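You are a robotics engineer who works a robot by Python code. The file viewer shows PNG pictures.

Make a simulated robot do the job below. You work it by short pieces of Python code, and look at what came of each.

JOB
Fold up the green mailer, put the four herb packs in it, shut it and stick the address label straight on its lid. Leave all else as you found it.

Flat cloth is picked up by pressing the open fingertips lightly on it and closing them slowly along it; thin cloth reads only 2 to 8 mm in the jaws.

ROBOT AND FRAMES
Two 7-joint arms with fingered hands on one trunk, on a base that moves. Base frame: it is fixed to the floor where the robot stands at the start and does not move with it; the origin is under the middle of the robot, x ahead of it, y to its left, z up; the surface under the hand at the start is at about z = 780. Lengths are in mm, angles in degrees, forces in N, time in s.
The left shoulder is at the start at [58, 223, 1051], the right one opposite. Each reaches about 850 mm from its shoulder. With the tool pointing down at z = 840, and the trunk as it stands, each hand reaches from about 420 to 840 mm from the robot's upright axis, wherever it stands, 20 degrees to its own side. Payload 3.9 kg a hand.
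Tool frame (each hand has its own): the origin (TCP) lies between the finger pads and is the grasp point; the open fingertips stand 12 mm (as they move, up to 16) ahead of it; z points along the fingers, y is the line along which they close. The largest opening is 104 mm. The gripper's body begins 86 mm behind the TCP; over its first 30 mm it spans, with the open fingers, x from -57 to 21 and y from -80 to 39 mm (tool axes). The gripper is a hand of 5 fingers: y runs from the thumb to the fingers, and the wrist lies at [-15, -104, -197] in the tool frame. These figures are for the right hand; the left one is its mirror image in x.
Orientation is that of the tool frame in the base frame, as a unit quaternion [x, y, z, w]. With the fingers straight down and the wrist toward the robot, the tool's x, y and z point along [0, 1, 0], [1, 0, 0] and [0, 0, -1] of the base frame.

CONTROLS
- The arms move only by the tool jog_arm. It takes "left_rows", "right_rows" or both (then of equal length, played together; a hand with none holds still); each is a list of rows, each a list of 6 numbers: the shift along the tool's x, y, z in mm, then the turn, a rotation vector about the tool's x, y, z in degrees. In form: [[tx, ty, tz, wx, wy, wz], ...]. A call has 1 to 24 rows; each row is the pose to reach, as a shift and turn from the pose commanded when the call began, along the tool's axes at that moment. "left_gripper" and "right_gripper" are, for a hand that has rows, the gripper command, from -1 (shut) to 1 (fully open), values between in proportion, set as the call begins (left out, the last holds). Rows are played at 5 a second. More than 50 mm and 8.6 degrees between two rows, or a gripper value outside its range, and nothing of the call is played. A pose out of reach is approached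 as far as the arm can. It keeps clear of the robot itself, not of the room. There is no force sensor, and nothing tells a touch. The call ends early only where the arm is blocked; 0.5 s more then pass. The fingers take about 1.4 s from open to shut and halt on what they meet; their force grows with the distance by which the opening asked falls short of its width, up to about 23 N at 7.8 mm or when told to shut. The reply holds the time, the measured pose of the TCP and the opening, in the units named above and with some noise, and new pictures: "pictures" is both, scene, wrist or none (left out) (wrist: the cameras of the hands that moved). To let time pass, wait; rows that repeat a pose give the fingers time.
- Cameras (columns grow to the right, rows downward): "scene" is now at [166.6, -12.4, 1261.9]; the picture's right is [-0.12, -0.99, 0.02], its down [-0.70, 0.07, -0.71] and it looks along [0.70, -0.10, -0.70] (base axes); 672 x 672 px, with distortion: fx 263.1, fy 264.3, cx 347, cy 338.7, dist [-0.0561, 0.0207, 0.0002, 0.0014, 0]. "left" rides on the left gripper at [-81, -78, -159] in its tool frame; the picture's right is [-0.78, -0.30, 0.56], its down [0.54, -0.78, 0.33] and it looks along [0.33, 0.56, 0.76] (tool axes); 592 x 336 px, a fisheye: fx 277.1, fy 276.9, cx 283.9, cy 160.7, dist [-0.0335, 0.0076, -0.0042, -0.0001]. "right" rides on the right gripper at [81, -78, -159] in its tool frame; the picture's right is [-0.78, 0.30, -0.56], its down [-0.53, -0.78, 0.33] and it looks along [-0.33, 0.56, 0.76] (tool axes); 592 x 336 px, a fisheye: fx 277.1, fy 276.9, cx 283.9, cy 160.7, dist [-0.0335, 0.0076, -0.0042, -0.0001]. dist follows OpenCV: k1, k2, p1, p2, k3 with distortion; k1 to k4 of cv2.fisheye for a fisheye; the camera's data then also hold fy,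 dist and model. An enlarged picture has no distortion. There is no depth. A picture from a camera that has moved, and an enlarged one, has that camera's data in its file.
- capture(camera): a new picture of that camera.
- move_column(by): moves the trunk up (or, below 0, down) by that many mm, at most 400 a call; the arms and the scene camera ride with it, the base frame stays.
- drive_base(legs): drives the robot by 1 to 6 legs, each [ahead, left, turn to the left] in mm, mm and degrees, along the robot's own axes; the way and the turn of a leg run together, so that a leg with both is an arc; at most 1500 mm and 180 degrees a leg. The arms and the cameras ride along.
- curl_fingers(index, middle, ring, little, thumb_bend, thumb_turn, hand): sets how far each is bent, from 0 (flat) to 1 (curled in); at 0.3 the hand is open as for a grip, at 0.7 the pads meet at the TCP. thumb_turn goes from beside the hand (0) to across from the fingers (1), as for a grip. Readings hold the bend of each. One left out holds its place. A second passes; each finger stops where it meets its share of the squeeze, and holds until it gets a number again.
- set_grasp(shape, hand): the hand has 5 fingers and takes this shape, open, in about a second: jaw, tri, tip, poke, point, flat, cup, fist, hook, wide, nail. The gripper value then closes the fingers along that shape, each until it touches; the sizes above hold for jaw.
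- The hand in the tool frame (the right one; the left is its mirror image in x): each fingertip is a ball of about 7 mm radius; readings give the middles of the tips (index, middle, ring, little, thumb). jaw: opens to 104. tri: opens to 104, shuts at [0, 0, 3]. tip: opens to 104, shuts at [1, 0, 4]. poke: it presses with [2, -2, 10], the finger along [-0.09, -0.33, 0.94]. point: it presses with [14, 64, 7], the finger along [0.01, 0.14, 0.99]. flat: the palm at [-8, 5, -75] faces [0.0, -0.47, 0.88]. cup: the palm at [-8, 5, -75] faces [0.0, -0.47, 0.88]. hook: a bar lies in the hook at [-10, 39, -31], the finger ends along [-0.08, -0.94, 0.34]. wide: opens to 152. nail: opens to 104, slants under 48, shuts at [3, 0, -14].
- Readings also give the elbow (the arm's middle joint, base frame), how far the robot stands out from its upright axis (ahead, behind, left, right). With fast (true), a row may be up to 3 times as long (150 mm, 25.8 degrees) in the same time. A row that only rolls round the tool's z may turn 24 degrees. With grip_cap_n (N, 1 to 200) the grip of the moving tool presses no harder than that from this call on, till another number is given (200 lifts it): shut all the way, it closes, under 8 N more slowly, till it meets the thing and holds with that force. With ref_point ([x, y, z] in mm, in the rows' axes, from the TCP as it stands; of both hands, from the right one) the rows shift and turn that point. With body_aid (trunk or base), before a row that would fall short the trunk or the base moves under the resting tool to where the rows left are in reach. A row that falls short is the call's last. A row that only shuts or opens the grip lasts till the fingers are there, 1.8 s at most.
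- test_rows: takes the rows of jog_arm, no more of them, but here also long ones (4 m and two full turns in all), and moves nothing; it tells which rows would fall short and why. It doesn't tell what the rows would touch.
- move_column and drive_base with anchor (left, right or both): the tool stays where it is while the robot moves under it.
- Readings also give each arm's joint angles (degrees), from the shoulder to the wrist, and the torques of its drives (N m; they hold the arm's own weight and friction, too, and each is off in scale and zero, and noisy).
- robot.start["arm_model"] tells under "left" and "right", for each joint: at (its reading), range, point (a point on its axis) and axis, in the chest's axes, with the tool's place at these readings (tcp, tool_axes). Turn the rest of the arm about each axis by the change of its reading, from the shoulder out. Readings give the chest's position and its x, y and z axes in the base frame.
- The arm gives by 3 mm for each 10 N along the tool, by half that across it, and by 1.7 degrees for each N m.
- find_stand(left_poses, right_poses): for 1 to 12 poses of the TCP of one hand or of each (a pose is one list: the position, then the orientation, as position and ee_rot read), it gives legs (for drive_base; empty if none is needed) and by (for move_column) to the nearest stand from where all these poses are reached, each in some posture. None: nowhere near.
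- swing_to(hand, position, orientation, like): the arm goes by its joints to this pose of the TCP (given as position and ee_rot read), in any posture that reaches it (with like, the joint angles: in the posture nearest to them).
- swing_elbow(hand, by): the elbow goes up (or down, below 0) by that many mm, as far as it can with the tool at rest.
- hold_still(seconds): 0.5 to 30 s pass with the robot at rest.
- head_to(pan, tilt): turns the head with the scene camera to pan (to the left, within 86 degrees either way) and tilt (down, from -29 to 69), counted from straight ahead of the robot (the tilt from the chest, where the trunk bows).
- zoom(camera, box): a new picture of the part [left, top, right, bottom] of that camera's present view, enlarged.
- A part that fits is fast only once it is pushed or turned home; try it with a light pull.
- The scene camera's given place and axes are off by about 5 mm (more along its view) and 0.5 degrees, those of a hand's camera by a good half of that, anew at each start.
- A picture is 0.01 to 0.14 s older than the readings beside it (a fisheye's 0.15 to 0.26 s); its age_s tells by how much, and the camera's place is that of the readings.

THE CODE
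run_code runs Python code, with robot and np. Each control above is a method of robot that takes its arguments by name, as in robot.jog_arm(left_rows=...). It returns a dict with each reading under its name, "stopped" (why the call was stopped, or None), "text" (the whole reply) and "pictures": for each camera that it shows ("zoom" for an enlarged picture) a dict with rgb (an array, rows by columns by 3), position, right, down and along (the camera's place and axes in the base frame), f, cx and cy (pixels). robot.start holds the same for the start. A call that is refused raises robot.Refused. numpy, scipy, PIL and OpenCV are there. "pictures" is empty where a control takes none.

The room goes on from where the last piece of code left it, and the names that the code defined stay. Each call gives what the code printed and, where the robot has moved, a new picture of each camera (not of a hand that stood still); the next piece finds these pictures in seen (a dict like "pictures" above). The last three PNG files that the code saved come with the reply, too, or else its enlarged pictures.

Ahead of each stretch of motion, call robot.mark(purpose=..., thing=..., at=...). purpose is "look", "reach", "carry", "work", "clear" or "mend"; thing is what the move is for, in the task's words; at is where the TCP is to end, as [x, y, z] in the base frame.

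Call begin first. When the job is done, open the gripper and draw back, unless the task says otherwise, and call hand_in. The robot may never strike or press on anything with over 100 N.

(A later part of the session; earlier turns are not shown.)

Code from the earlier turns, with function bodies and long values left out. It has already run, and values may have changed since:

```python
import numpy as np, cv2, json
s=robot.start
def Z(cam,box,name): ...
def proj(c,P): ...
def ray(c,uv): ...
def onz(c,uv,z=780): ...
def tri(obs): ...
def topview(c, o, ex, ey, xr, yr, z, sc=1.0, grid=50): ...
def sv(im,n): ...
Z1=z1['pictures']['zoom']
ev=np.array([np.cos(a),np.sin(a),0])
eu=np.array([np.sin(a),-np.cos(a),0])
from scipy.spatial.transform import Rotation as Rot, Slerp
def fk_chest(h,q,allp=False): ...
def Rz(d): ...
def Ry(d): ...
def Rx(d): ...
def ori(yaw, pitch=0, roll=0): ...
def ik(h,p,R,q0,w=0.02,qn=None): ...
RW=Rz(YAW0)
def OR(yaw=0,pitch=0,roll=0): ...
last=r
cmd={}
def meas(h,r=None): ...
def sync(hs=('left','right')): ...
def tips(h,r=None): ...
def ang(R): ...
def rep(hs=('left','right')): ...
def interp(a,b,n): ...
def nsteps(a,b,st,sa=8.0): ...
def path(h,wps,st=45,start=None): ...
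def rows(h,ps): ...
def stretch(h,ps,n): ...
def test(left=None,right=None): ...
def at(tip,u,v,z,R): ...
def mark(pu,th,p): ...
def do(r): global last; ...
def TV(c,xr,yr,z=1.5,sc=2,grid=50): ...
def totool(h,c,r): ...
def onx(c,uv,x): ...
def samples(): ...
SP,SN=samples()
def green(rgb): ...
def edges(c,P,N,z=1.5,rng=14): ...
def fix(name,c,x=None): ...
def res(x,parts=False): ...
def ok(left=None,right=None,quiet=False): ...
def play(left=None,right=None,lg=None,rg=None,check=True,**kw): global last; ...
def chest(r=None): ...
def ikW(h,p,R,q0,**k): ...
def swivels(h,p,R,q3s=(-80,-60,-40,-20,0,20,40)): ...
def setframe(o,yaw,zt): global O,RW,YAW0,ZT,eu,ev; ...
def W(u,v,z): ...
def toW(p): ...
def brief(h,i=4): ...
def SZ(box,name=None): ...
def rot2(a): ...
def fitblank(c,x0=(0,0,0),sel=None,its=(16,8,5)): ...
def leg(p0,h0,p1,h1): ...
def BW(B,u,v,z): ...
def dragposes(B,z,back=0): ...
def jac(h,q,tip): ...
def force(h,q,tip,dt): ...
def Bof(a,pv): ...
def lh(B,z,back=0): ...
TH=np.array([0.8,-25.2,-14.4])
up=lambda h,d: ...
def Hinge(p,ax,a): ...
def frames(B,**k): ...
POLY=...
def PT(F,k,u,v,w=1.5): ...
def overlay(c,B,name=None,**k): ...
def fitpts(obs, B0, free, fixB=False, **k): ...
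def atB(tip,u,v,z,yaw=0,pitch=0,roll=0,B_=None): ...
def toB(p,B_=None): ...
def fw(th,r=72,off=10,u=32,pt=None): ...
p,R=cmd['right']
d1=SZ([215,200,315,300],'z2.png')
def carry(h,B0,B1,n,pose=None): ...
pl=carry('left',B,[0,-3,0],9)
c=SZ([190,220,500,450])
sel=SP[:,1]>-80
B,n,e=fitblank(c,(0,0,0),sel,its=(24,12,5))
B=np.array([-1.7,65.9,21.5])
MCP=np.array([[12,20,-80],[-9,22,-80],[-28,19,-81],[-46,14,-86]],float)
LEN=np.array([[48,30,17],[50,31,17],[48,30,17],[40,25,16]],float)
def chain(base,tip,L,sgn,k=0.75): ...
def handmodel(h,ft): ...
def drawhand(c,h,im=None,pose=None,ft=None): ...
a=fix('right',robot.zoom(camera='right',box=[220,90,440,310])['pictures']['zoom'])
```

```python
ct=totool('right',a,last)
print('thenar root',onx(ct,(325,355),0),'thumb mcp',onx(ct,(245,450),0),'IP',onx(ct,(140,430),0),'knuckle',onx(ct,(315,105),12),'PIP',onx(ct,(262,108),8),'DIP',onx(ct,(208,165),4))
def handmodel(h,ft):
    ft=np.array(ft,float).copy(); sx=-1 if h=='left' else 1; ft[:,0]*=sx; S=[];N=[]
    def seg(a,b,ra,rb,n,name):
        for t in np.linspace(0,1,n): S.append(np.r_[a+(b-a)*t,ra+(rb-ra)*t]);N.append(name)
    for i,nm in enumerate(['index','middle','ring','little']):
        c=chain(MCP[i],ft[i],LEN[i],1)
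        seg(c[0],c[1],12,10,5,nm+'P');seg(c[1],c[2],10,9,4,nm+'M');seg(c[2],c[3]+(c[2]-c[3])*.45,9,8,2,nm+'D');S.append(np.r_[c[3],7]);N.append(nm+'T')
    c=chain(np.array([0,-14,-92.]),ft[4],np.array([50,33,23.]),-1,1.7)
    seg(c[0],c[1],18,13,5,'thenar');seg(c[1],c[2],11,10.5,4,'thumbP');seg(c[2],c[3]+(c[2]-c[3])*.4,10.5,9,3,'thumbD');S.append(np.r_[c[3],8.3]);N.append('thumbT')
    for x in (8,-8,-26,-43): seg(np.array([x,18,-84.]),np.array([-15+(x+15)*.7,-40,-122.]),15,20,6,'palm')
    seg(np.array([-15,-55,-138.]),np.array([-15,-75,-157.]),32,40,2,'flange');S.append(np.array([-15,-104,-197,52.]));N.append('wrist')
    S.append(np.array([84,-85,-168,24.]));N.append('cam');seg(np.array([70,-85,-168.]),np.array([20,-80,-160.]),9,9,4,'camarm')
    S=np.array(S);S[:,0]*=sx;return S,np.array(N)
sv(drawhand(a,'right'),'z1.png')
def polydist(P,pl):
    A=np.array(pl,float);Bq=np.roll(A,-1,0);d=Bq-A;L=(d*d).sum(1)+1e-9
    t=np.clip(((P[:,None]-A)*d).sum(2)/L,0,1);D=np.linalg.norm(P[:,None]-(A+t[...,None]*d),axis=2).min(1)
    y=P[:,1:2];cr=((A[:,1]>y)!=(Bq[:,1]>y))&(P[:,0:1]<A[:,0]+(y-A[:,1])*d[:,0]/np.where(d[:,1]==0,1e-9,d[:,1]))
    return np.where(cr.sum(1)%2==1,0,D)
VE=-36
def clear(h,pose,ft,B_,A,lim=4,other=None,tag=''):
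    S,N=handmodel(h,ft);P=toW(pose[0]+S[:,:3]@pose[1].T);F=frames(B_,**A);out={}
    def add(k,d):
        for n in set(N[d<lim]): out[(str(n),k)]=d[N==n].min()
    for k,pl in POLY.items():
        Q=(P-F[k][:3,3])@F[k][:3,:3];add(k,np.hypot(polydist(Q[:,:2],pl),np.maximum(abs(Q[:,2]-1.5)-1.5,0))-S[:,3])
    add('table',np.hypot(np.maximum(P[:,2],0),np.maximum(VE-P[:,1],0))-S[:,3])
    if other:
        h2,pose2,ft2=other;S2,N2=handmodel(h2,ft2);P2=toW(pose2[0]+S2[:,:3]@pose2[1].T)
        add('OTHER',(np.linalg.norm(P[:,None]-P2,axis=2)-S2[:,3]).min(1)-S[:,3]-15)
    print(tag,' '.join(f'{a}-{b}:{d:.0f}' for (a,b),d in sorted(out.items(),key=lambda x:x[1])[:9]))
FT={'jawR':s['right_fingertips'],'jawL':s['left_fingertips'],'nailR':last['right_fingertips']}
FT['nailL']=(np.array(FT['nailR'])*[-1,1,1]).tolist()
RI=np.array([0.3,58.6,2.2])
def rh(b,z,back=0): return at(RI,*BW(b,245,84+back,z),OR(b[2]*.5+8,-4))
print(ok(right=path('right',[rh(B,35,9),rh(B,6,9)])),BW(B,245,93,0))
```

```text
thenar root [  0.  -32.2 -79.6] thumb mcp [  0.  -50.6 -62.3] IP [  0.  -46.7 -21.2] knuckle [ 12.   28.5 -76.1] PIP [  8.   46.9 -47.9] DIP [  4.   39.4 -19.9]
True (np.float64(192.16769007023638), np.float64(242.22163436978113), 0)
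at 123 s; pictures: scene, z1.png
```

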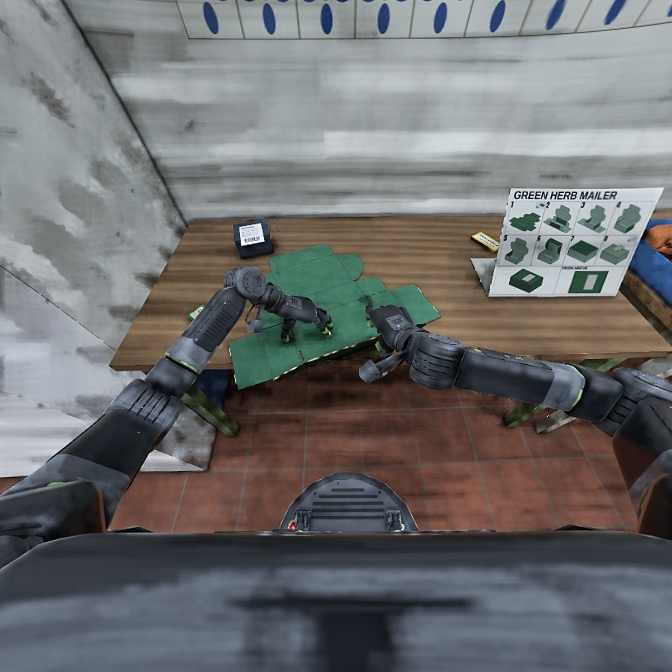

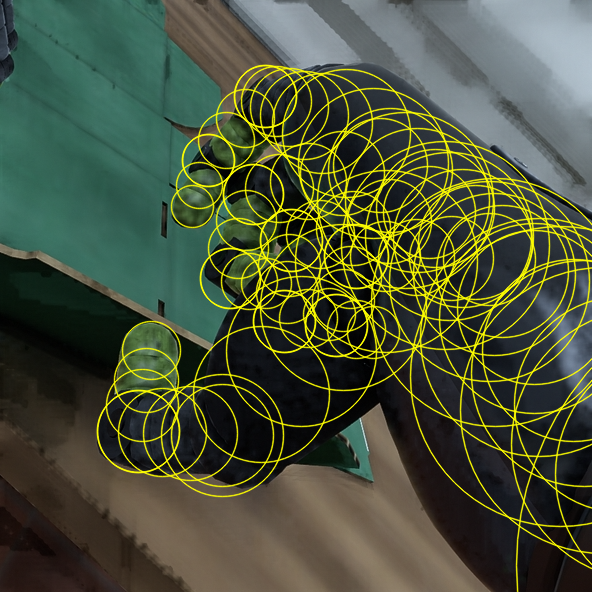

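```python
LT=np.array([0.4,-59.5,2.1]); RL=OR(-80,6,0); piv=np.array([-175,10.])
pb=rot2(-B[2])@(piv-B[:2])
pl=path('left',[(cmd['left'][0]+[0,0,16],cmd['left'][1]),at(LT,*piv,20,RL),at(LT,*piv,5,RL)+(6,)])
pr=path('right',[rh(B,60,0),rh(B,16,9),rh(B,5.5,9)+(4,)])
mark('mend','green mailer',rh(Bof(0,piv),5.5,-3)[0])
play(pl,pr,rg=1); rep()
pr=[rh(B,5.5,2)]+[rh(Bof(a,piv),5.5,-3) for a in (21,20,18,15.5,13,10.5,8,5.5,3,1.2,0.2,0)]
play(right=pr); rep(['right'])
c=SZ([190,220,500,450])
B,n,e=fitblank(c,Bof(0,piv),sel,its=(24,12,5));print(B,n,e,Bof(0,piv))
sv(TV(c,(-400,400),(-220,420),3,1.2),'z1.png')
```

```text
t 126.8 stopped None
left tcp [-116.4   22.5   15.4] ypr [-79.7   5.4   0.4] err [0.4 2.7 2.1] gap 102.7 bend [0.3, 0.3, 0.3, 0.3, 0.25, 0.97]
   tips [[-57.4, 27.2, 17.8], [-60.0, 44.2, 16.3], [-62.7, 60.2, 20.9], [-69.8, 74.0, 39.8], [-174.9, 12.1, 8.4]]
   q [37.8, 29.3, -32.4, 83.1, 75.3, -75.1, -55.1] elb [-360.6 -262.3  162. ] tq [15.89, 4.08, 3.77, 3.37, 0.19, 0.39, -0.14]
right tcp [211.1 192.1  14.6] ypr [18.9 -3.3  0.1] err [-0.1  5.   2.8] gap 95.1 bend [0.3, 0.93, 0.95, 0.96, 0.37, 0.98]
   tips [[191.9, 247.1, 8.4], [220.4, 193.6, 61.1], [236.3, 196.6, 69.8], [246.7, 199.7, 75.6], [227.9, 136.5, 16.0]]
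   q [70.2, 22.0, -75.1, 45.8, 69.3, -46.4, 2.9] elb [ 341.2 -174.5  277.5] tq [15.24, -0.17, 3.76, 0.62, 0.07, 0.48, 0.05]
t 130.4 stopped None
right tcp [261.5  26.7  13.6] ypr [ 7.7 -3.2 -0.3] err [1.3 4.9 1.8] gap 92.6 bend [0.35, 0.93, 0.95, 0.96, 0.33, 0.98]
   tips [[255.6, 78.1, 6.7], [270.6, 26.3, 60.2], [286.7, 26.1, 68.9], [297.5, 27.2, 74.8], [270.2, -33.4, 14.5]]
   q [61.0, 52.7, -79.0, 99.8, 43.8, -54.2, 47.9] elb [ 485.8 -286.2  278.6] tq [9.34, 2.56, 4.26, 2.49, 0.48, 0.19, 0.0]
[-59.7  15.5  -8.5] 6 0.30602143960707084 [ 6.7 -1.5  0. ]
at 131 s; pictures: scene, right, left, z1.png
```

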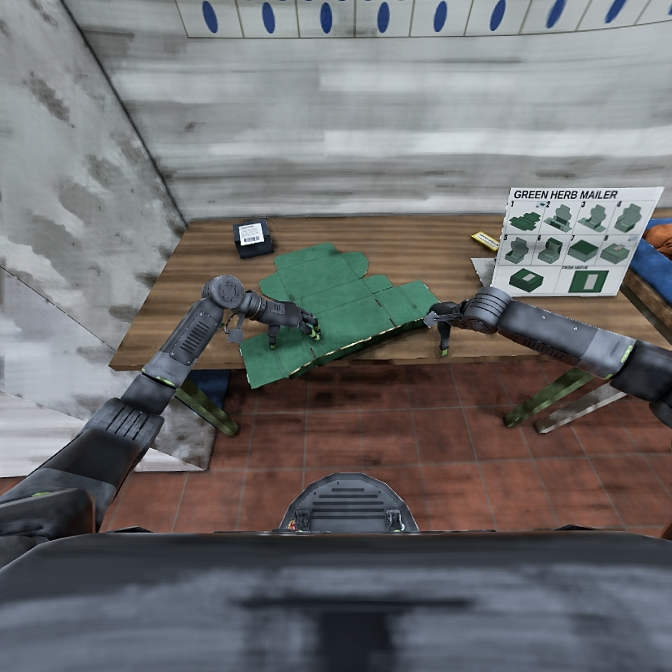

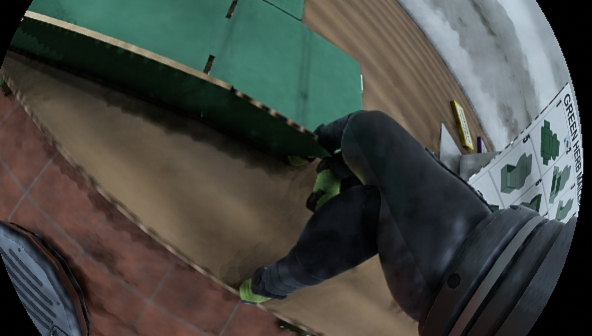

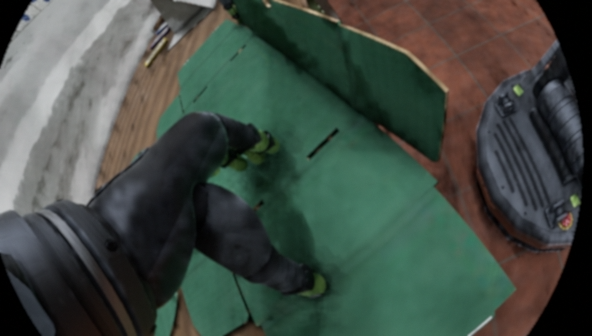

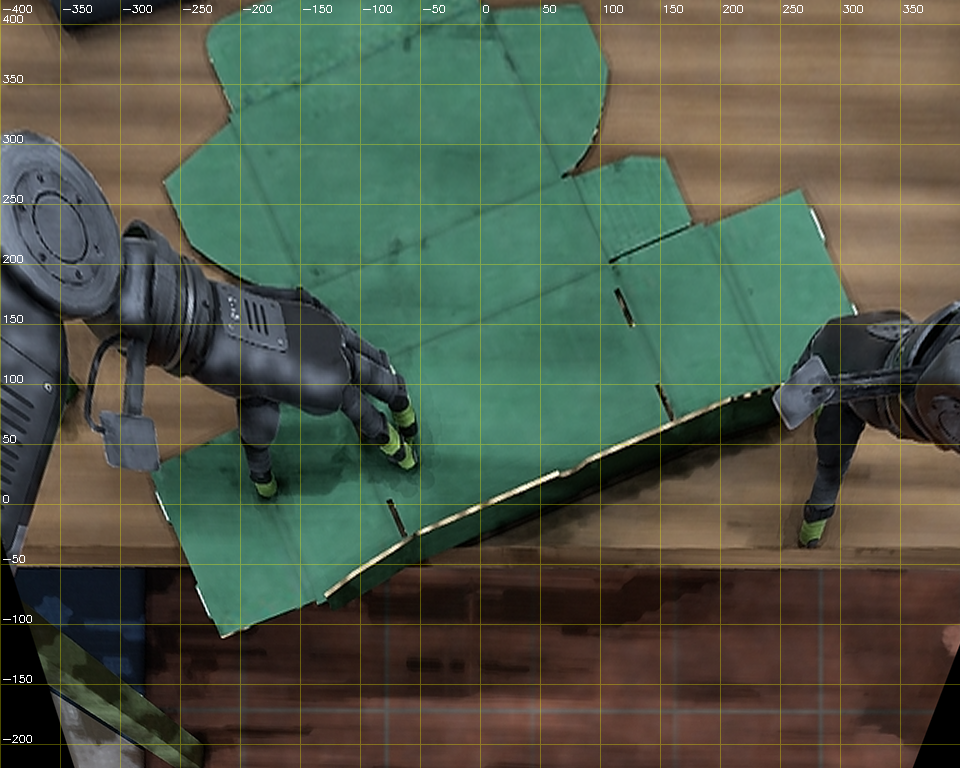

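```python
B,n,e=fitblank(c,(22,72,23),sel,its=(16,8,5));print(B,n,e)
A=dict(f=69,fl=-8,fr=-8)
a=SZ([330,260,480,380]); sv(drawhand(a,'right',overlay(a,B,None,**A)),'z1.png')
zr=fix('right',robot.zoom(camera='right',box=[200,70,400,270])['pictures']['zoom']); overlay(zr,B,'z2.png',**A)
clear('right',meas('right'),last['right_fingertips'],B,A,lim=15)
clear('left',meas('left'),last['left_fingertips'],B,A,lim=15)
print(toB(tips('right')),toB(tips('left')))
```

```text
[24.8 75.7 23.4] 60 0.3091774534122405
 indexT-table:-0 indexT-sr:1 middleP-fr:2 middleM-fr:3 indexT-tr:4 indexT-fr:4 indexD-sr:4 indexT-ir:5 indexD-fr:5
 thumbT-sl:0 thumbT-tl:0 thumbT-table:3 thumbT-il:3 middleT-base:8 thumbD-sl:9 thumbD-tl:9 indexT-base:10 thumbD-il:10
[[ 212.9  -89.4    6.7]
 [ 206.1 -142.9   60.2]
 [ 220.8 -149.4   68.9]
 [ 231.1 -152.7   74.8]
 [ 182.  -197.5   14.5]] [[ -95.6  -10.2   19.7]
 [ -91.3    6.3   18.2]
 [ -87.5   22.2   22.6]
 [ -88.4   37.8   41.5]
 [-209.3   21.8   11.3]]
at 134 s; pictures: z1.png, z2.png
```

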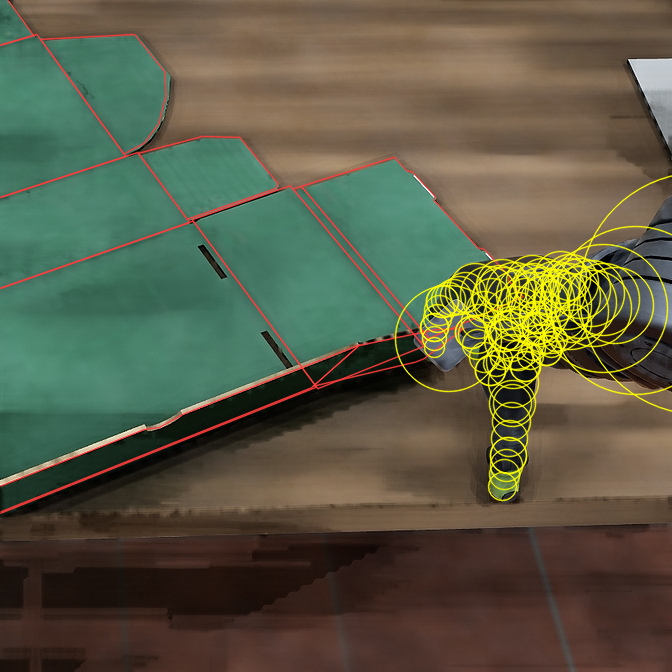

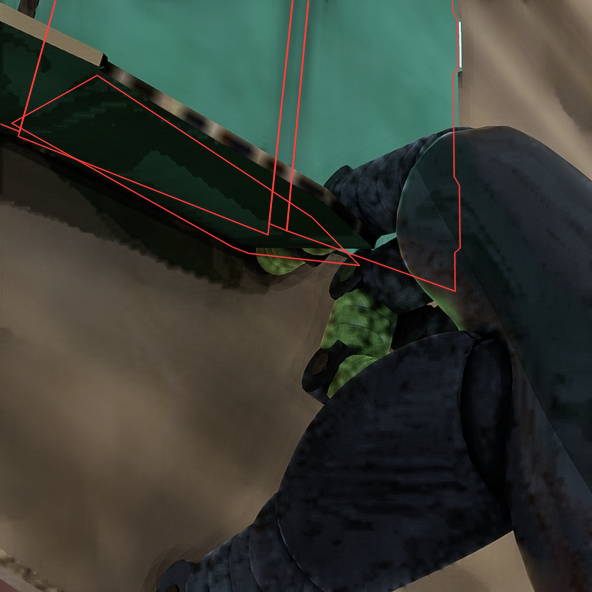

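```python
def sweep(h,ps,ft,B_,A,lim=3,other=None,every=1):
    import io,contextlib
    for i,p in enumerate(ps):
        if i%every and i!=len(ps)-1: continue
        b=io.StringIO()
        with contextlib.redirect_stdout(b): clear(h,p,ft[i] if np.ndim(ft)==3 else ft,B_[i] if np.ndim(B_)==2 else B_,A[i] if isinstance(A,list) else A,lim,other)
        if b.getvalue().strip(): print(i,toW(p[0]).round(),b.getvalue().strip())
FT['nailopenR']=last['right_fingertips']
NI=np.array([1.4,24.2,-14.3])
piv=tips('left')[4][:2]; pb=rot2(-B[2])@(piv-B[:2])
def rw(b,v,z): return atB(NI,95,v,z,0,3,B_=b)
p,R=cmd['right']; db=RW@np.r_[0,0,0]
p1=path('right',[(p+14*eu+7*ev+[0,0,12],R,15),(p+14*eu+7*ev+[0,0,95],R)])
sweep('right',p1,FT['nailopenR'],B,A)
p2=path('right',[rw(B,-88,100),rw(B,-88,64)+(20,)],start=p1[-1]); print('p2')
sweep('right',p2,FT['nailR'],B,A); sweep('right',p2[:4],FT['nailopenR'],B,A)
angs=(22.5,21,18.5,15.5,12.5,9.5,6.5,4,2,.7,0)
p3=[rw(Bof(a,piv),-101,64) for a in angs]; print('p3')
sweep('right',p3,FT['nailR'],np.array([Bof(a,piv) for a in angs]),A,every=5)
print('left'); clear('left',meas('left'),last['left_fingertips'],Bof(0,piv),A,lim=6)
print(ok(right=p1+p2+p3),Bof(0,piv))
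```

```text
p2
4 [157.  12.  48.] middleM-f:-7 middleD-f:-7 ringM-f:-2 ringM-fr:0
p3
0 [162.  -5.  48.] middleM-f:-5 indexT-f:-3 ringM-f:-3 ringP-f:-2 ringM-fr:-1 ringP-fr:-1
5 [150. -81.  48.] middleM-f:-5 indexT-f:-3 ringM-f:-3 ringP-f:-2 ringM-fr:-1 ringP-fr:-1
10 [ 130. -133.   48.] middleM-f:-5 indexT-f:-3 ringM-f:-3 ringP-f:-2 ringM-fr:-1 ringP-fr:-1
left
 thumbT-sl:0 thumbT-tl:0 thumbT-table:3 thumbT-il:3
True [33.3 -9.   0. ]
at 136 s; pictures: scene
```

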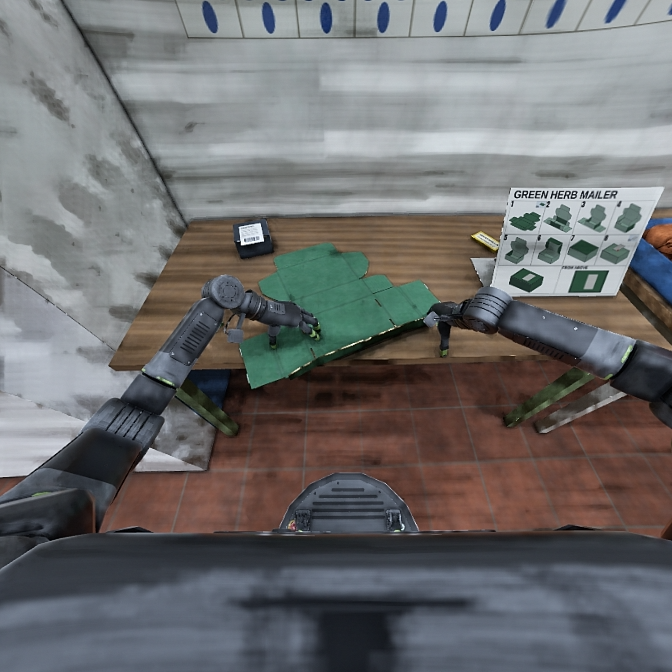

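```python
def rw(b,v,z): return atB(RI,95,v,z,0,-6,B_=b)
p2=path('right',[rw(B,-84,102),rw(B,-84,58)+(22,)],start=p1[-1])
p3=[rw(B,-95,58)]+[rw(Bof(a,piv),-101,58) for a in angs]
ft=FT['nailopenR']
sweep('right',p1+p2,ft,B,A); print('p3'); sweep('right',p3[1:],ft,np.array([Bof(a,piv) for a in angs]),A,every=5)
print(ok(right=p1+p2+p3))
```

```text
8 [169. -17.  66.] indexT-f:3
p3
0 [175. -38.  66.] indexD-f:-8 indexM-f:-5 indexT-f:-4
5 [ 154. -115.   66.] indexD-f:-8 indexM-f:-5 indexT-f:-4
10 [ 129. -168.   66.] indexD-f:-8 indexM-f:-5 indexT-f:-4
True
at 138 s; pictures: scene
```

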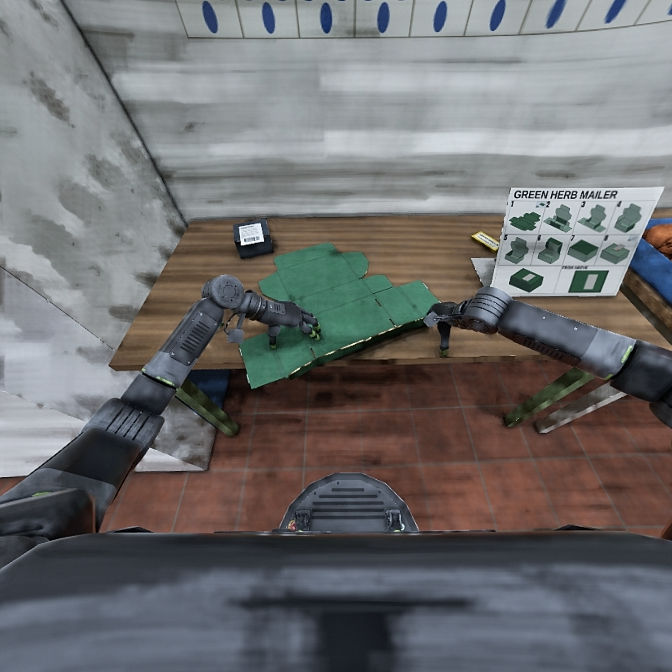

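```python
p3=[rw(B,-93,58)]+[rw(Bof(a,piv),-99,58) for a in angs]
mark('mend','green mailer',p3[-1][0])
play(right=p1+p2+p3); rep()
c=SZ([190,220,500,450])
B,n,e=fitblank(c,Bof(0,piv),sel,its=(24,12,5));print(B,n,e,Bof(0,piv))
sv(TV(c,(-400,400),(-220,420),3,1.2),'z1.png')
```

```text
t 144.0 stopped None
left tcp [-117.4   20.7   17.2] ypr [-79.7   5.3   0. ] err [-0.6  0.9  3.9] gap 93.7 bend [0.3, 0.3, 0.3, 0.3, 0.38, 0.97]
   tips [[-58.4, 25.4, 19.6], [-61.0, 42.3, 18.0], [-63.7, 58.4, 22.4], [-70.8, 72.4, 41.3], [-173.5, 9.7, 11.5]]
   q [37.9, 29.3, -32.4, 83.0, 75.3, -75.2, -55.0] elb [-359.2 -262.1  164.3] tq [13.98, 4.13, 3.22, 3.27, 0.24, 0.5, -0.18]
right tcp [ 128.4 -164.5   64.7] ypr [ 0.1 -5.9  0.1] err [-0.2  1.6 -1.6] gap 99.0 bend [0.29, 0.93, 0.95, 0.96, 0.33, 0.97]
   tips [[128.0, -105.3, 56.3], [137.7, -164.0, 111.3], [153.7, -165.9, 120.0], [164.5, -166.0, 125.8], [129.2, -224.6, 70.5]]
   q [57.0, 42.6, -83.2, 139.2, 28.4, -97.1, 87.1] elb [ 446.2 -257.8  241.4] tq [8.79, 1.49, 4.63, 2.09, -0.49, 0.03, 0.01]
[38.5 14.1  7.1] 27 0.43344212776509694 [33.3 -9.   0. ]
at 144 s; pictures: scene, right, left, z1.png
```

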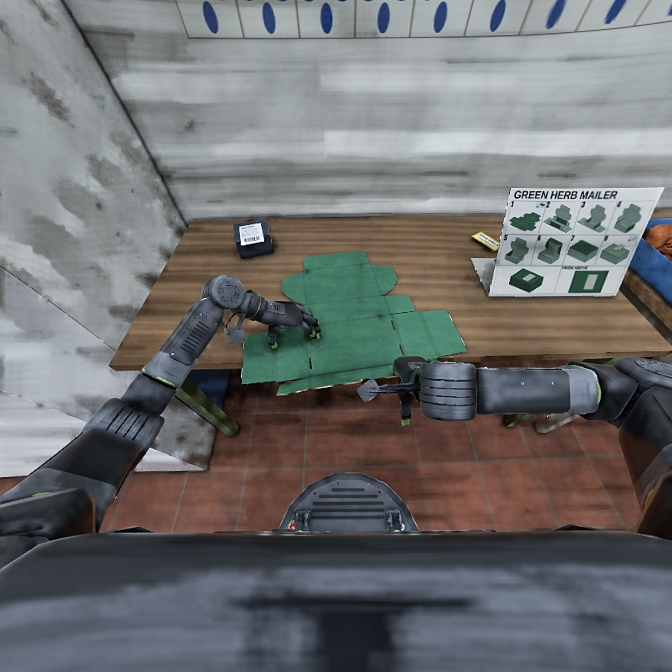

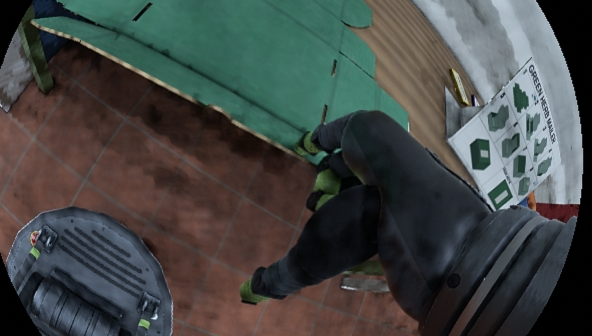

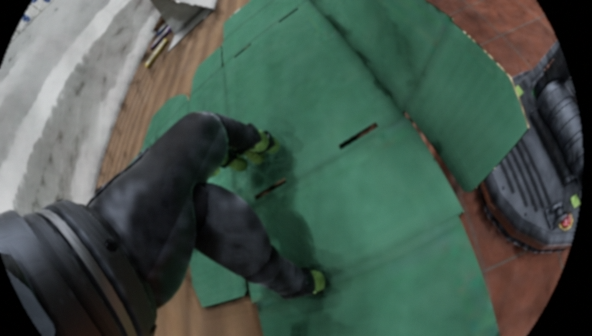

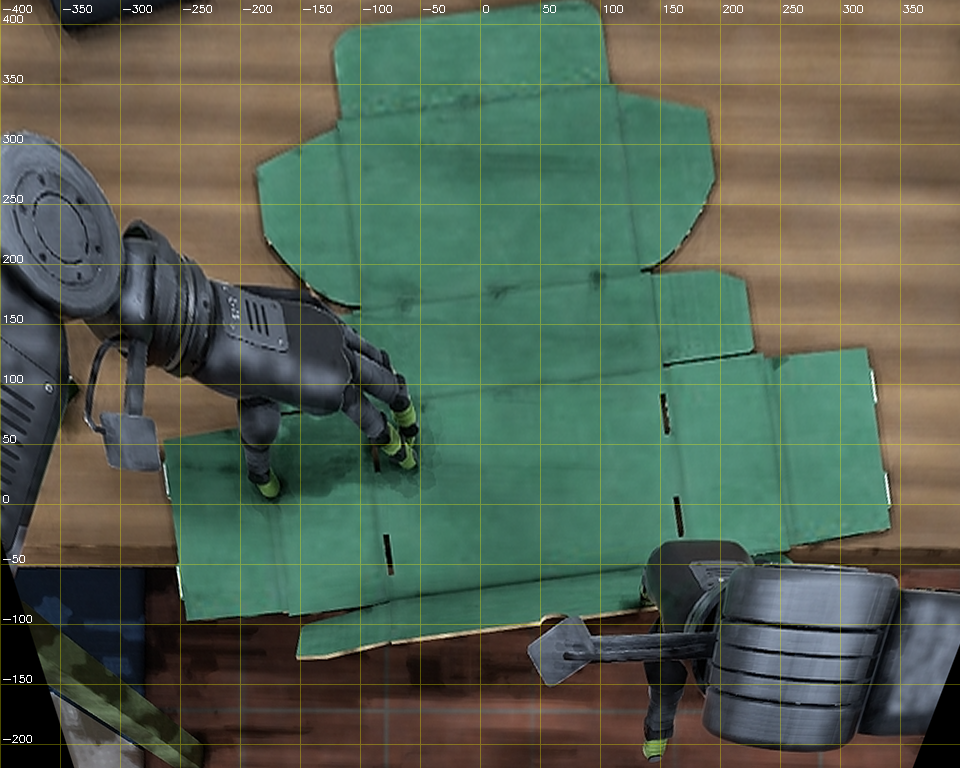

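```python
B,n,e=fitblank(c,B,sel,its=(8,5));print(B,n,e)
piv=tips('left')[4][:2]; pb=rot2(-B[2])@(piv-B[:2]); print(pb,Bof(0,piv))
def rw(b,v,z,pt=-24): return atB(RI,90,v,z,-B[2]*0,pt,B_=b)
p2=path('right',[rw(B,-100,52,-14),rw(B,-83,24)],st=25)
angs=(6.5,5.2,3.7,2.2,1,.3)
p3=[rw(Bof(a,piv),-86,24) for a in angs]
for f_ in (60,69):
    A['f']=f_; sweep('right',p2[-1:],ft,B,A,lim=5)
print(ok(right=p2+p3))
```

```text
[38.5 16.1  7.5] 70 0.46533417693283796
[-211.    21.4] [ 37.5 -11.7   0. ]
0 [ 146. -107.   50.] indexT-f:-4 middleM-f:-4 middleD-f:-4 ringM-f:0 indexD-f:2
0 [ 146. -107.   50.] ringM-f:-10 middleM-f:-8 indexT-f:-7 ringP-f:-5 indexD-f:-3 middleP-f:-1 ringM-fr:-0 ringP-fr:1 littleM-f:2
True
at 147 s; pictures: scene, right
```

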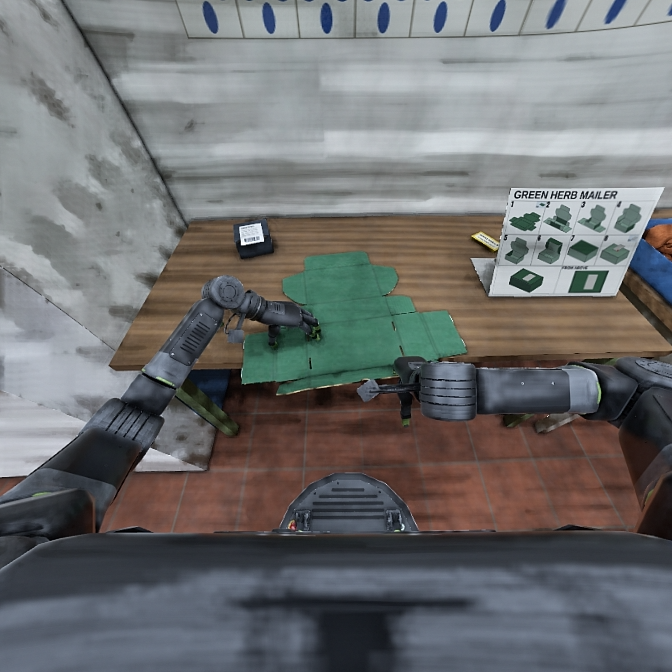

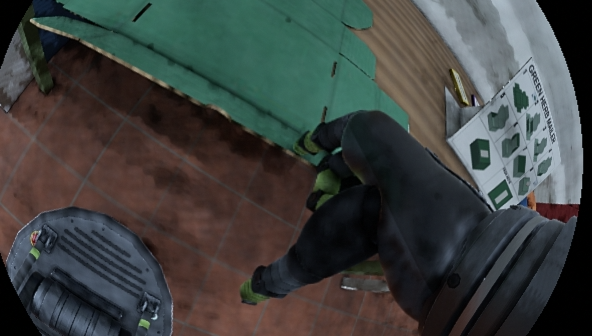

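```python
p2=path('right',[rw(B,-104,50,-14),rw(B,-78,18,-28)],st=25)
angs=(6.8,5.5,4,2.5,1.4,.9)
p3=[rw(Bof(a,piv),-82,18,-28) for a in angs]
play(right=p2+p3); rep(['right'])
c=SZ([190,220,500,450])
B,n,e=fitblank(c,Bof(1,piv),sel,its=(24,12,5));print(B,n,e,Bof(1,piv))
sv(TV(c,(-400,400),(-220,420),3,1.2),'z1.png')
```

```text
t 151.3 stopped None
right tcp [ 128.6 -136.6   47.5] ypr [  1.3 -27.9  -0. ] err [-1.6  3.1  0. ] gap 96.7 bend [0.3, 0.93, 0.95, 0.96, 0.3, 0.97]
   tips [[126.3, -84.1, 18.4], [137.4, -118.5, 90.5], [153.3, -116.6, 99.4], [164.1, -114.3, 104.8], [130.4, -190.6, 74.0]]
   q [62.3, 39.5, -78.7, 118.8, 57.1, -90.9, 73.1] elb [ 432.2 -239.2  261.1] tq [11.85, 1.85, 5.85, 1.74, -0.06, 0.0, 0.04]
[40.1 -5.8  1.5] 54 0.5924261412457275 [37.8 -8.1  1. ]
at 152 s; pictures: scene, right, z1.png
```

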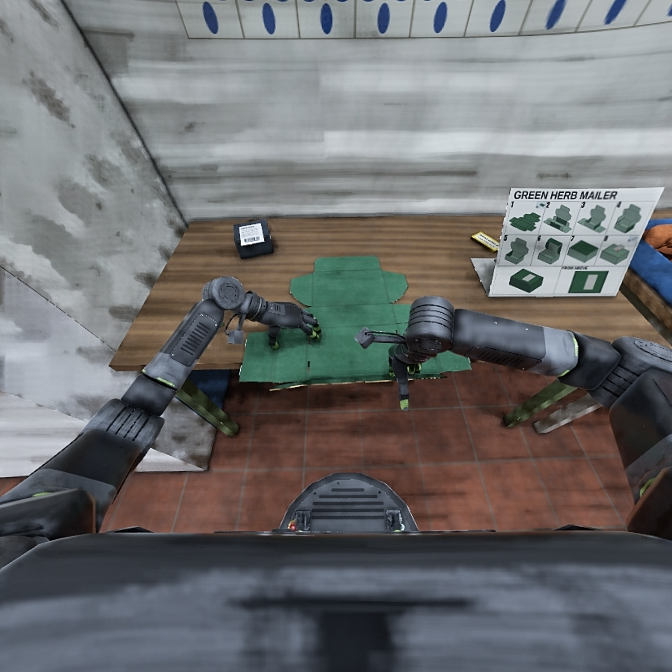

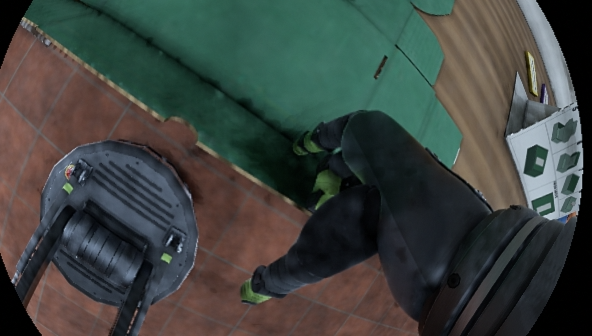

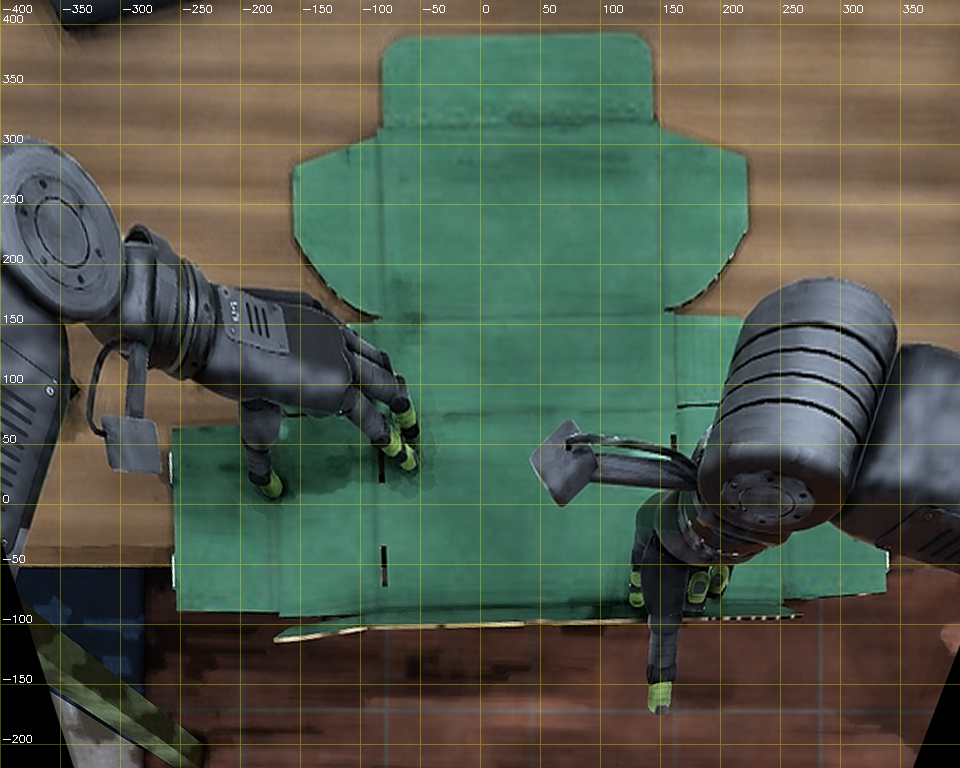

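```python
A=dict(f=69,fl=-8,fr=-8)
def tilted(pose,deg):
    T=Hinge((0,VE),(1,0,0),deg); T[:3,3]=np.array([0,VE,0])-T[:3,:3]@np.array([0,VE,0])
    q=T[:3,:3]@toW(pose[0])+T[:3,3]
    return (W(*q),Rot.from_rotvec(eu*np.radians(deg)).as_matrix()@pose[1])
def Lsee(z,pt): return atB(LT,-45,-69,z,-8,pt)
def Re(u,v,z,yaw=55,pt=25): return atB(TH,u,v,z,yaw,pt)
p,R=cmd['right']
pr=path('right',[(p+8*ev+[0,0,25],R,25),(p+8*ev+10*eu+[0,0,85],OR(8,-15)),Re(235,40,105,35,10),Re(240,132,60)])
p,R=cmd['left']
pl=path('left',[(p+[0,0,30],R),atB(LT,-95,-35,55,-40,3),Lsee(30,3),Lsee(12,3)+(8,)])
print('R');sweep('right',pr[:6],ft,B,A);sweep('right',pr[4:],FT['nailR'],B,A)
print('L');sweep('left',pl,FT['jawL'],B,A)
n=max(len(pl),len(pr));pls,prs=stretch('left',pl,n),stretch('right',pr,n)
for i in range(n): clear('left',pls[i],FT['jawL'],B,A,lim=-99) if 0 else None
def handgap(pl,pr,fl,fr):
    SL,NL=handmodel('left',fl);SR,NR=handmodel('right',fr);out=[]
    pl=pl or [cmd['left']];pr=pr or [cmd['right']];n=max(len(pl),len(pr))
    for a,b in zip(stretch('left',pl,n),stretch('right',pr,n)):
        D=np.linalg.norm((a[0]+SL[:,:3]@a[1].T)[:,None]-(b[0]+SR[:,:3]@b[1].T),axis=2)-SL[:,3:]-SR[:,3];i,j=np.unravel_index(D.argmin(),D.shape);out.append((round(D.min()),str(NL[i]),str(NR[j])))
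    return min(out)
print(handgap(pl,pr,FT['jawL'],FT['nailR']),len(pl),len(pr))
ps=[tilted(Lsee(9,3),d) for d in (0,4,9,14,18)]
print(ok(pl+ps,pr+[Re(228,130,24),Re(192,135,24)]))
clear('left',ps[-1],FT['jawL'],B,dict(A,tilt=18,b=-20),lim=6)
clear('right',Re(192,135,22),FT['nailR'],B,dict(A,tilt=18,b=-20,lid=-6),lim=6)
```

```text
R
0 [ 130. -136.   60.] middleM-f:-5 indexT-f:-4 ringM-f:-1 indexD-f:2 ringP-f:2 middleD-f:2
L
13 [  4. -17.  17.] thumbT-base:1
(129, 'cam', 'cam') 14 14
True
 thumbT-base:-2 middleT-base:3 indexT-base:4 thumbT-f:4
 middleM-br:2 middleD-br:2 thumbT-br:2 thumbP-br:3 indexT-br:3 thumbD-br:4
at 154 s; pictures: scene
```

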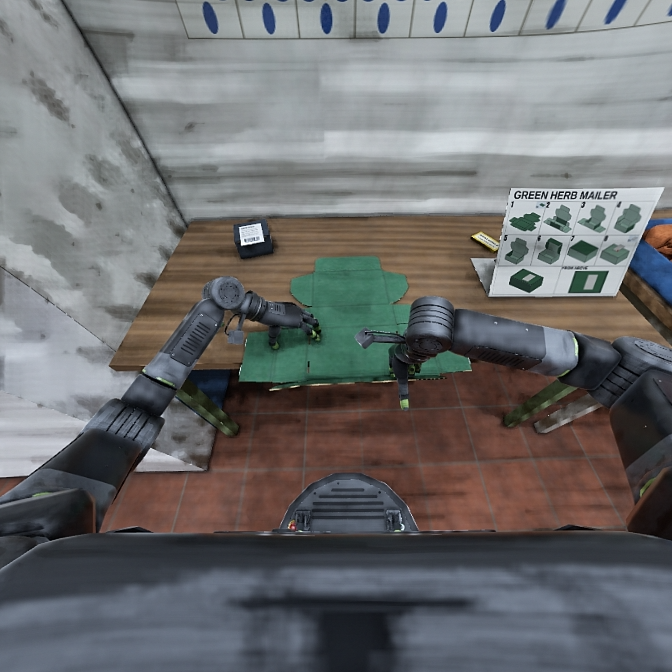

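```python
def Re(u,v,z,yaw=55,pt=33): return atB(TH,u,v,z,yaw,pt)
p,R=cmd['right']
pr1=path('right',[(p+10*ev+[0,0,22],R,25),(p+10*ev+10*eu+[0,0,85],OR(8,-15))])
pr2=path('right',[Re(235,40,105,35,12),Re(245,130,60)],start=pr1[-1])
mark('reach','right back ear of the mailer',pr2[-1][0])
play(pl[:3],pr1); play(pl[3:],pr2,rg=-0.33)
mark('work','green mailer',ps[-1][0])
play(left=ps+[ps[-1]]); rep()
a=SZ([270,230,490,410],'z1.png'); rc=fix('right',robot.capture(camera='right')['pictures']['right'])
```

```text
t 161.6 stopped None
left tcp [  5.8 -21.6  21.3] ypr [-5.9 20.5  1.9] err [1.8 0.8 1.9] gap 98.5 bend [0.3, 0.3, 0.3, 0.3, 0.34, 0.97]
   tips [[18.0, 33.7, 38.8], [1.1, 36.3, 38.0], [-15.1, 37.0, 42.8], [-30.4, 29.2, 60.4], [-0.1, -77.4, -0.4]]
   q [22.3, 15.2, -55.6, 110.6, -22.0, -75.4, 54.8] elb [-281.  -326.3   92.6] tq [10.97, -1.13, 3.01, 5.3, -0.35, 0.49, -0.08]
right tcp [258.9 146.5  60.7] ypr [56.3 33.  -0.1] err [ 1.  -0.8 -0.9] gap 34.8 bend [0.68, 0.93, 0.95, 0.96, 0.49, 1.0]
   tips [[247.0, 152.4, 85.4], [288.0, 138.0, 97.3], [302.7, 147.5, 102.9], [312.9, 154.3, 108.9], [282.8, 129.2, 58.9]]
   q [53.3, 36.3, -48.0, 48.4, 128.4, -54.2, -86.6] elb [ 418.4 -245.1  227.3] tq [15.79, 4.34, 5.09, 2.27, 0.83, 0.04, 0.12]
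at 162 s; pictures: scene, right, left, z1.png
```

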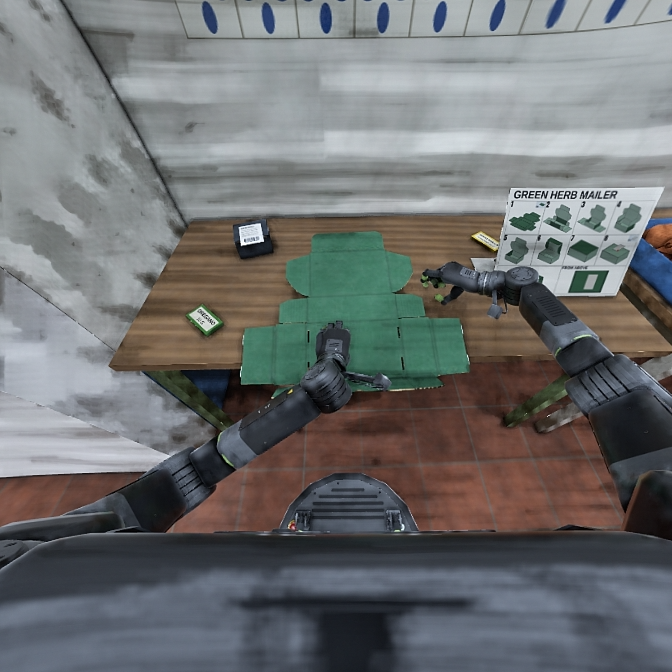

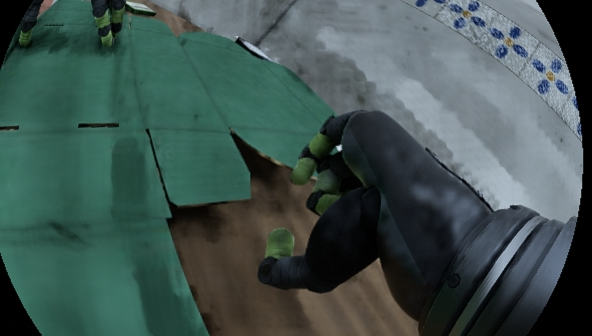

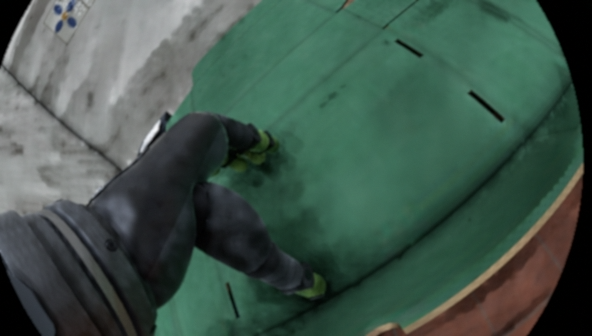

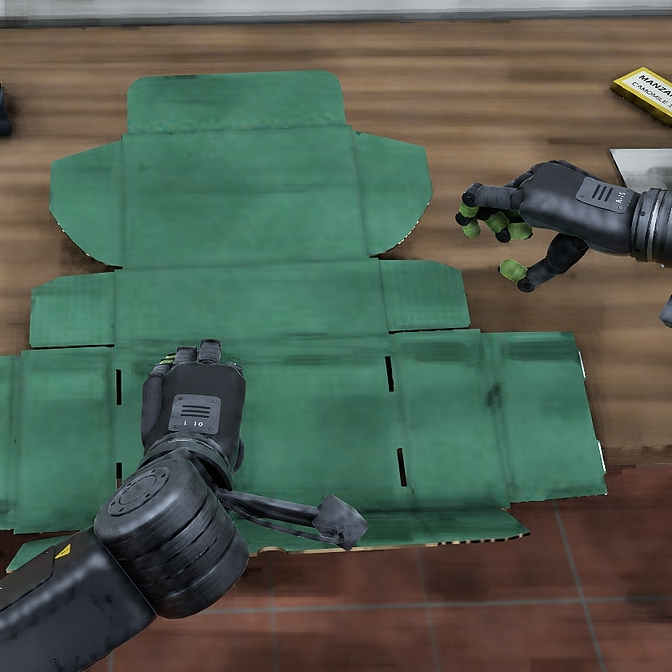

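```python
obs=[(a,'base',122,43,(389,373)),(a,'base',122,-43,(402,467)),(a,'base',-122,43,(118,387)),(a,'ir',295.5,76,(574,333)),(a,'ir',295.5,-76,(607,494)),(a,'br',203,144,(461,270)),(a,'br',203,89,(471,324)),(a,'bl',-203,144,(32,287)),
(a,'dr',188,289,(424,147)),(a,'dl',-188,289,(51,160)),(a,'tk',113,323,(346,124)),(a,'tk',-113,323,(127,133)),(a,'lid',116,163,(371,257)),
(rc,'base',122,43,(98,125)),(rc,'br',203,144,(251,199)),(rc,'br',178,157,(250,172)),(rc,'b',126,83,(147,129)),(rc,'lid',116,163,(230,131))]
Bt,At=fitpts(obs,B,['tilt','b','lid','sr'],tilt=17,b=-5,f=69,fl=-8,fr=-8)
overlay(a,Bt,'z1.png',**At);overlay(rc,Bt,'z2.png',**At)
F=frames(Bt,**At)
for k,u,v in [('br',203,89),('br',203,144),('dr',188,236),('dr',188,289),('tk',100,397),('ir',295,76)]: print(k,toB(PT(F,k,u,v,0)))
```

```text
B [41.1 -6.6  1.2] {'tilt': 16.6, 'b': -1.1, 'f': 69, 'fl': -8, 'fr': -8, 'lid': -3.0, 'sr': -0.3} res [0.9 1.1 1.5 2.  0.4 1.3 1.9 1.1 0.3 1.8 1.3 0.9 2.4 1.2 1.8 1.  1.6 6. ]
br [[204.4  82.3  34.9]]
br [[204.6 135.3  49.6]]
dr [[190.1 224.9  70.3]]
dr [[190.4 276.6  81.8]]
tk [[103.  382.7 104.7]]
ir [[296.3  69.4  31. ]]
at 162 s; pictures: z1.png, z2.png
```

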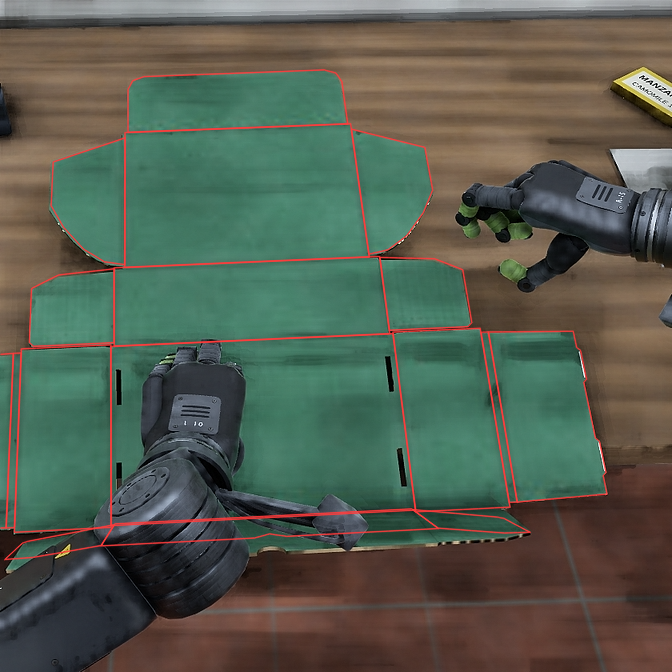

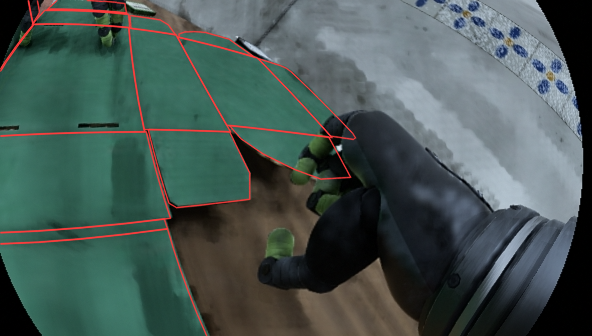

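```python
B=np.array([40.3,-6,1.4]); 
def ear(al,r=66,off=10,v=122,pt=None,yaw=58):
    t=np.radians(al); pt=np.interp(al,[25,100],[42,12]) if pt is None else pt
    return Re(126+r*np.cos(t)+off*np.sin(t),v,1.5+r*np.sin(t)-off*np.cos(t),yaw,pt)
pr=path('right',[Re(228,120,36,58,44),Re(194,122,35,58,44)+(15,)])
sweep('right',pr,FT['nailR'],Bt,At,lim=4)
als=[28,38,50,62,74,86,98,110,120,127,130]
pe=[ear(x) for x in als]; print('arc')
sweep('right',pe,FT['nailR'],B,[dict(A,br=x) for x in als],lim=2)
hold=atB(np.zeros(3),-37,-10,6,-8,-0.5)
clear('left',hold,FT['jawL'],B,A); print(handgap([hold],pe,FT['jawL'],FT['nailR']))
print(ok([tilted(Lsee(9,3),d) for d in (12,6,0)]+[hold],pr+pe))
```

```text
3 [219. 135.  42.] thumbT-br:1 middleM-br:3 middleD-br:3
4 [207. 136.  42.] thumbT-br:1 middleM-br:2 middleD-br:2 thumbD-br:3
arc
0 [202. 136.  29.] thumbT-br:-1
1 [197. 136.  38.] thumbT-br:-1
2 [189. 136.  47.] thumbT-br:-0
3 [179. 135.  54.] thumbT-br:-0
4 [167. 135.  58.] thumbT-br:-0 middleM-br:2 middleD-br:2
5 [154. 135.  61.] thumbT-br:0 middleM-br:2 middleD-br:2
6 [141. 134.  60.] thumbT-br:0
7 [127. 133.  58.] thumbT-br:1
8 [116. 133.  55.] thumbT-br:1
9 [108. 133.  51.] thumbT-br:1
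10 [105. 133.  50.] thumbT-br:1
 indexT-base:-7 middleT-base:-7 thumbT-base:-7 middleT-table:-6 indexT-table:-5 ringT-base:-4 middleD-base:-2 indexD-base:-1 ringT-table:-1
(94, 'cam', 'cam')
True
at 162 s; pictures: scene
```

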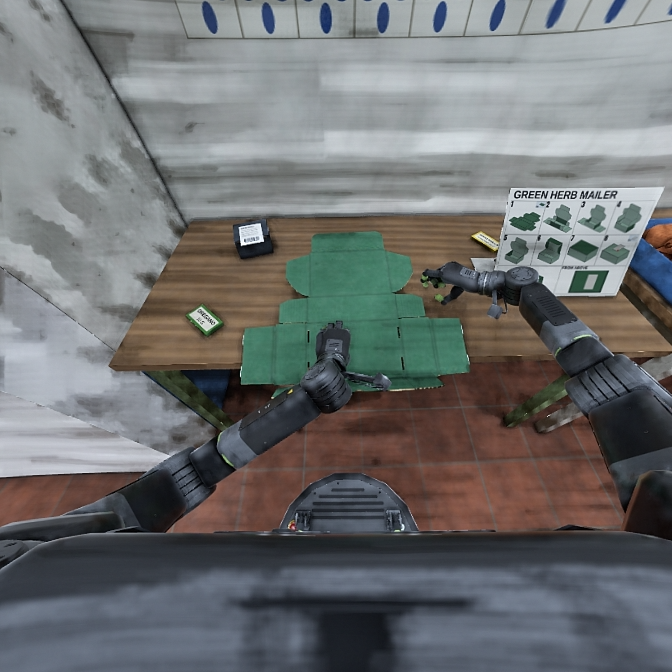

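```python
pr=path('right',[Re(228,120,34,58,44),Re(193,122,33.5,58,44)+(15,)])
play(right=pr)
zr=Z('right',[200,130,360,290],'z1.png')
hold=atB(np.zeros(3),-37,-10,6.5,-8,-1.5)
pl=[tilted(Lsee(9,3),d) for d in (13,8,3)]+[Lsee(10,1),hold,hold]
mark('work','right back ear of the mailer',pe[-1][0])
play(pl,path('right',[ear(28)],st=3))
rep(['left'])
play(right=pe[1:]); rep(['right'])
a=SZ([270,230,490,410],'z2.png')
```

```text
t 166.7 stopped None
left tcp [  6.2 -14.4  15.1] ypr [-6.6  0.3 -0.2] err [2.6 2.5 8.6] gap 102.0 bend [0.3, 0.31, 0.3, 0.3, 0.31, 0.97]
   tips [[18.9, 43.4, 12.3], [1.9, 45.7, 10.7], [-14.2, 48.2, 15.0], [-29.5, 47.1, 34.2], [-1.0, -75.1, 12.6]]
   q [30.3, 10.7, -48.1, 103.5, 2.1, -86.9, 45.1] elb [-256.2 -285.3  106.9] tq [7.19, 1.45, 1.75, 0.64, 0.36, -0.5, 0.0]
t 170.0 stopped None
right tcp [105.6 133.8  49.6] ypr [59.4 12.   0.1] err [ 0.5  0.8 -0. ] gap 35.0 bend [0.68, 0.93, 0.95, 0.96, 0.48, 1.0]
   tips [[86.6, 143.2, 67.9], [122.3, 134.7, 94.1], [134.3, 146.2, 101.8], [142.1, 154.9, 109.0], [128.3, 118.4, 58.8]]
   q [68.1, 27.4, -75.9, 61.3, 102.9, -41.5, -45.4] elb [ 373.9 -190.7  273. ] tq [16.9, 0.42, 6.14, 1.2, 0.42, 0.68, 0.02]
at 170 s; pictures: scene, right, left, z1.png, z2.png
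```

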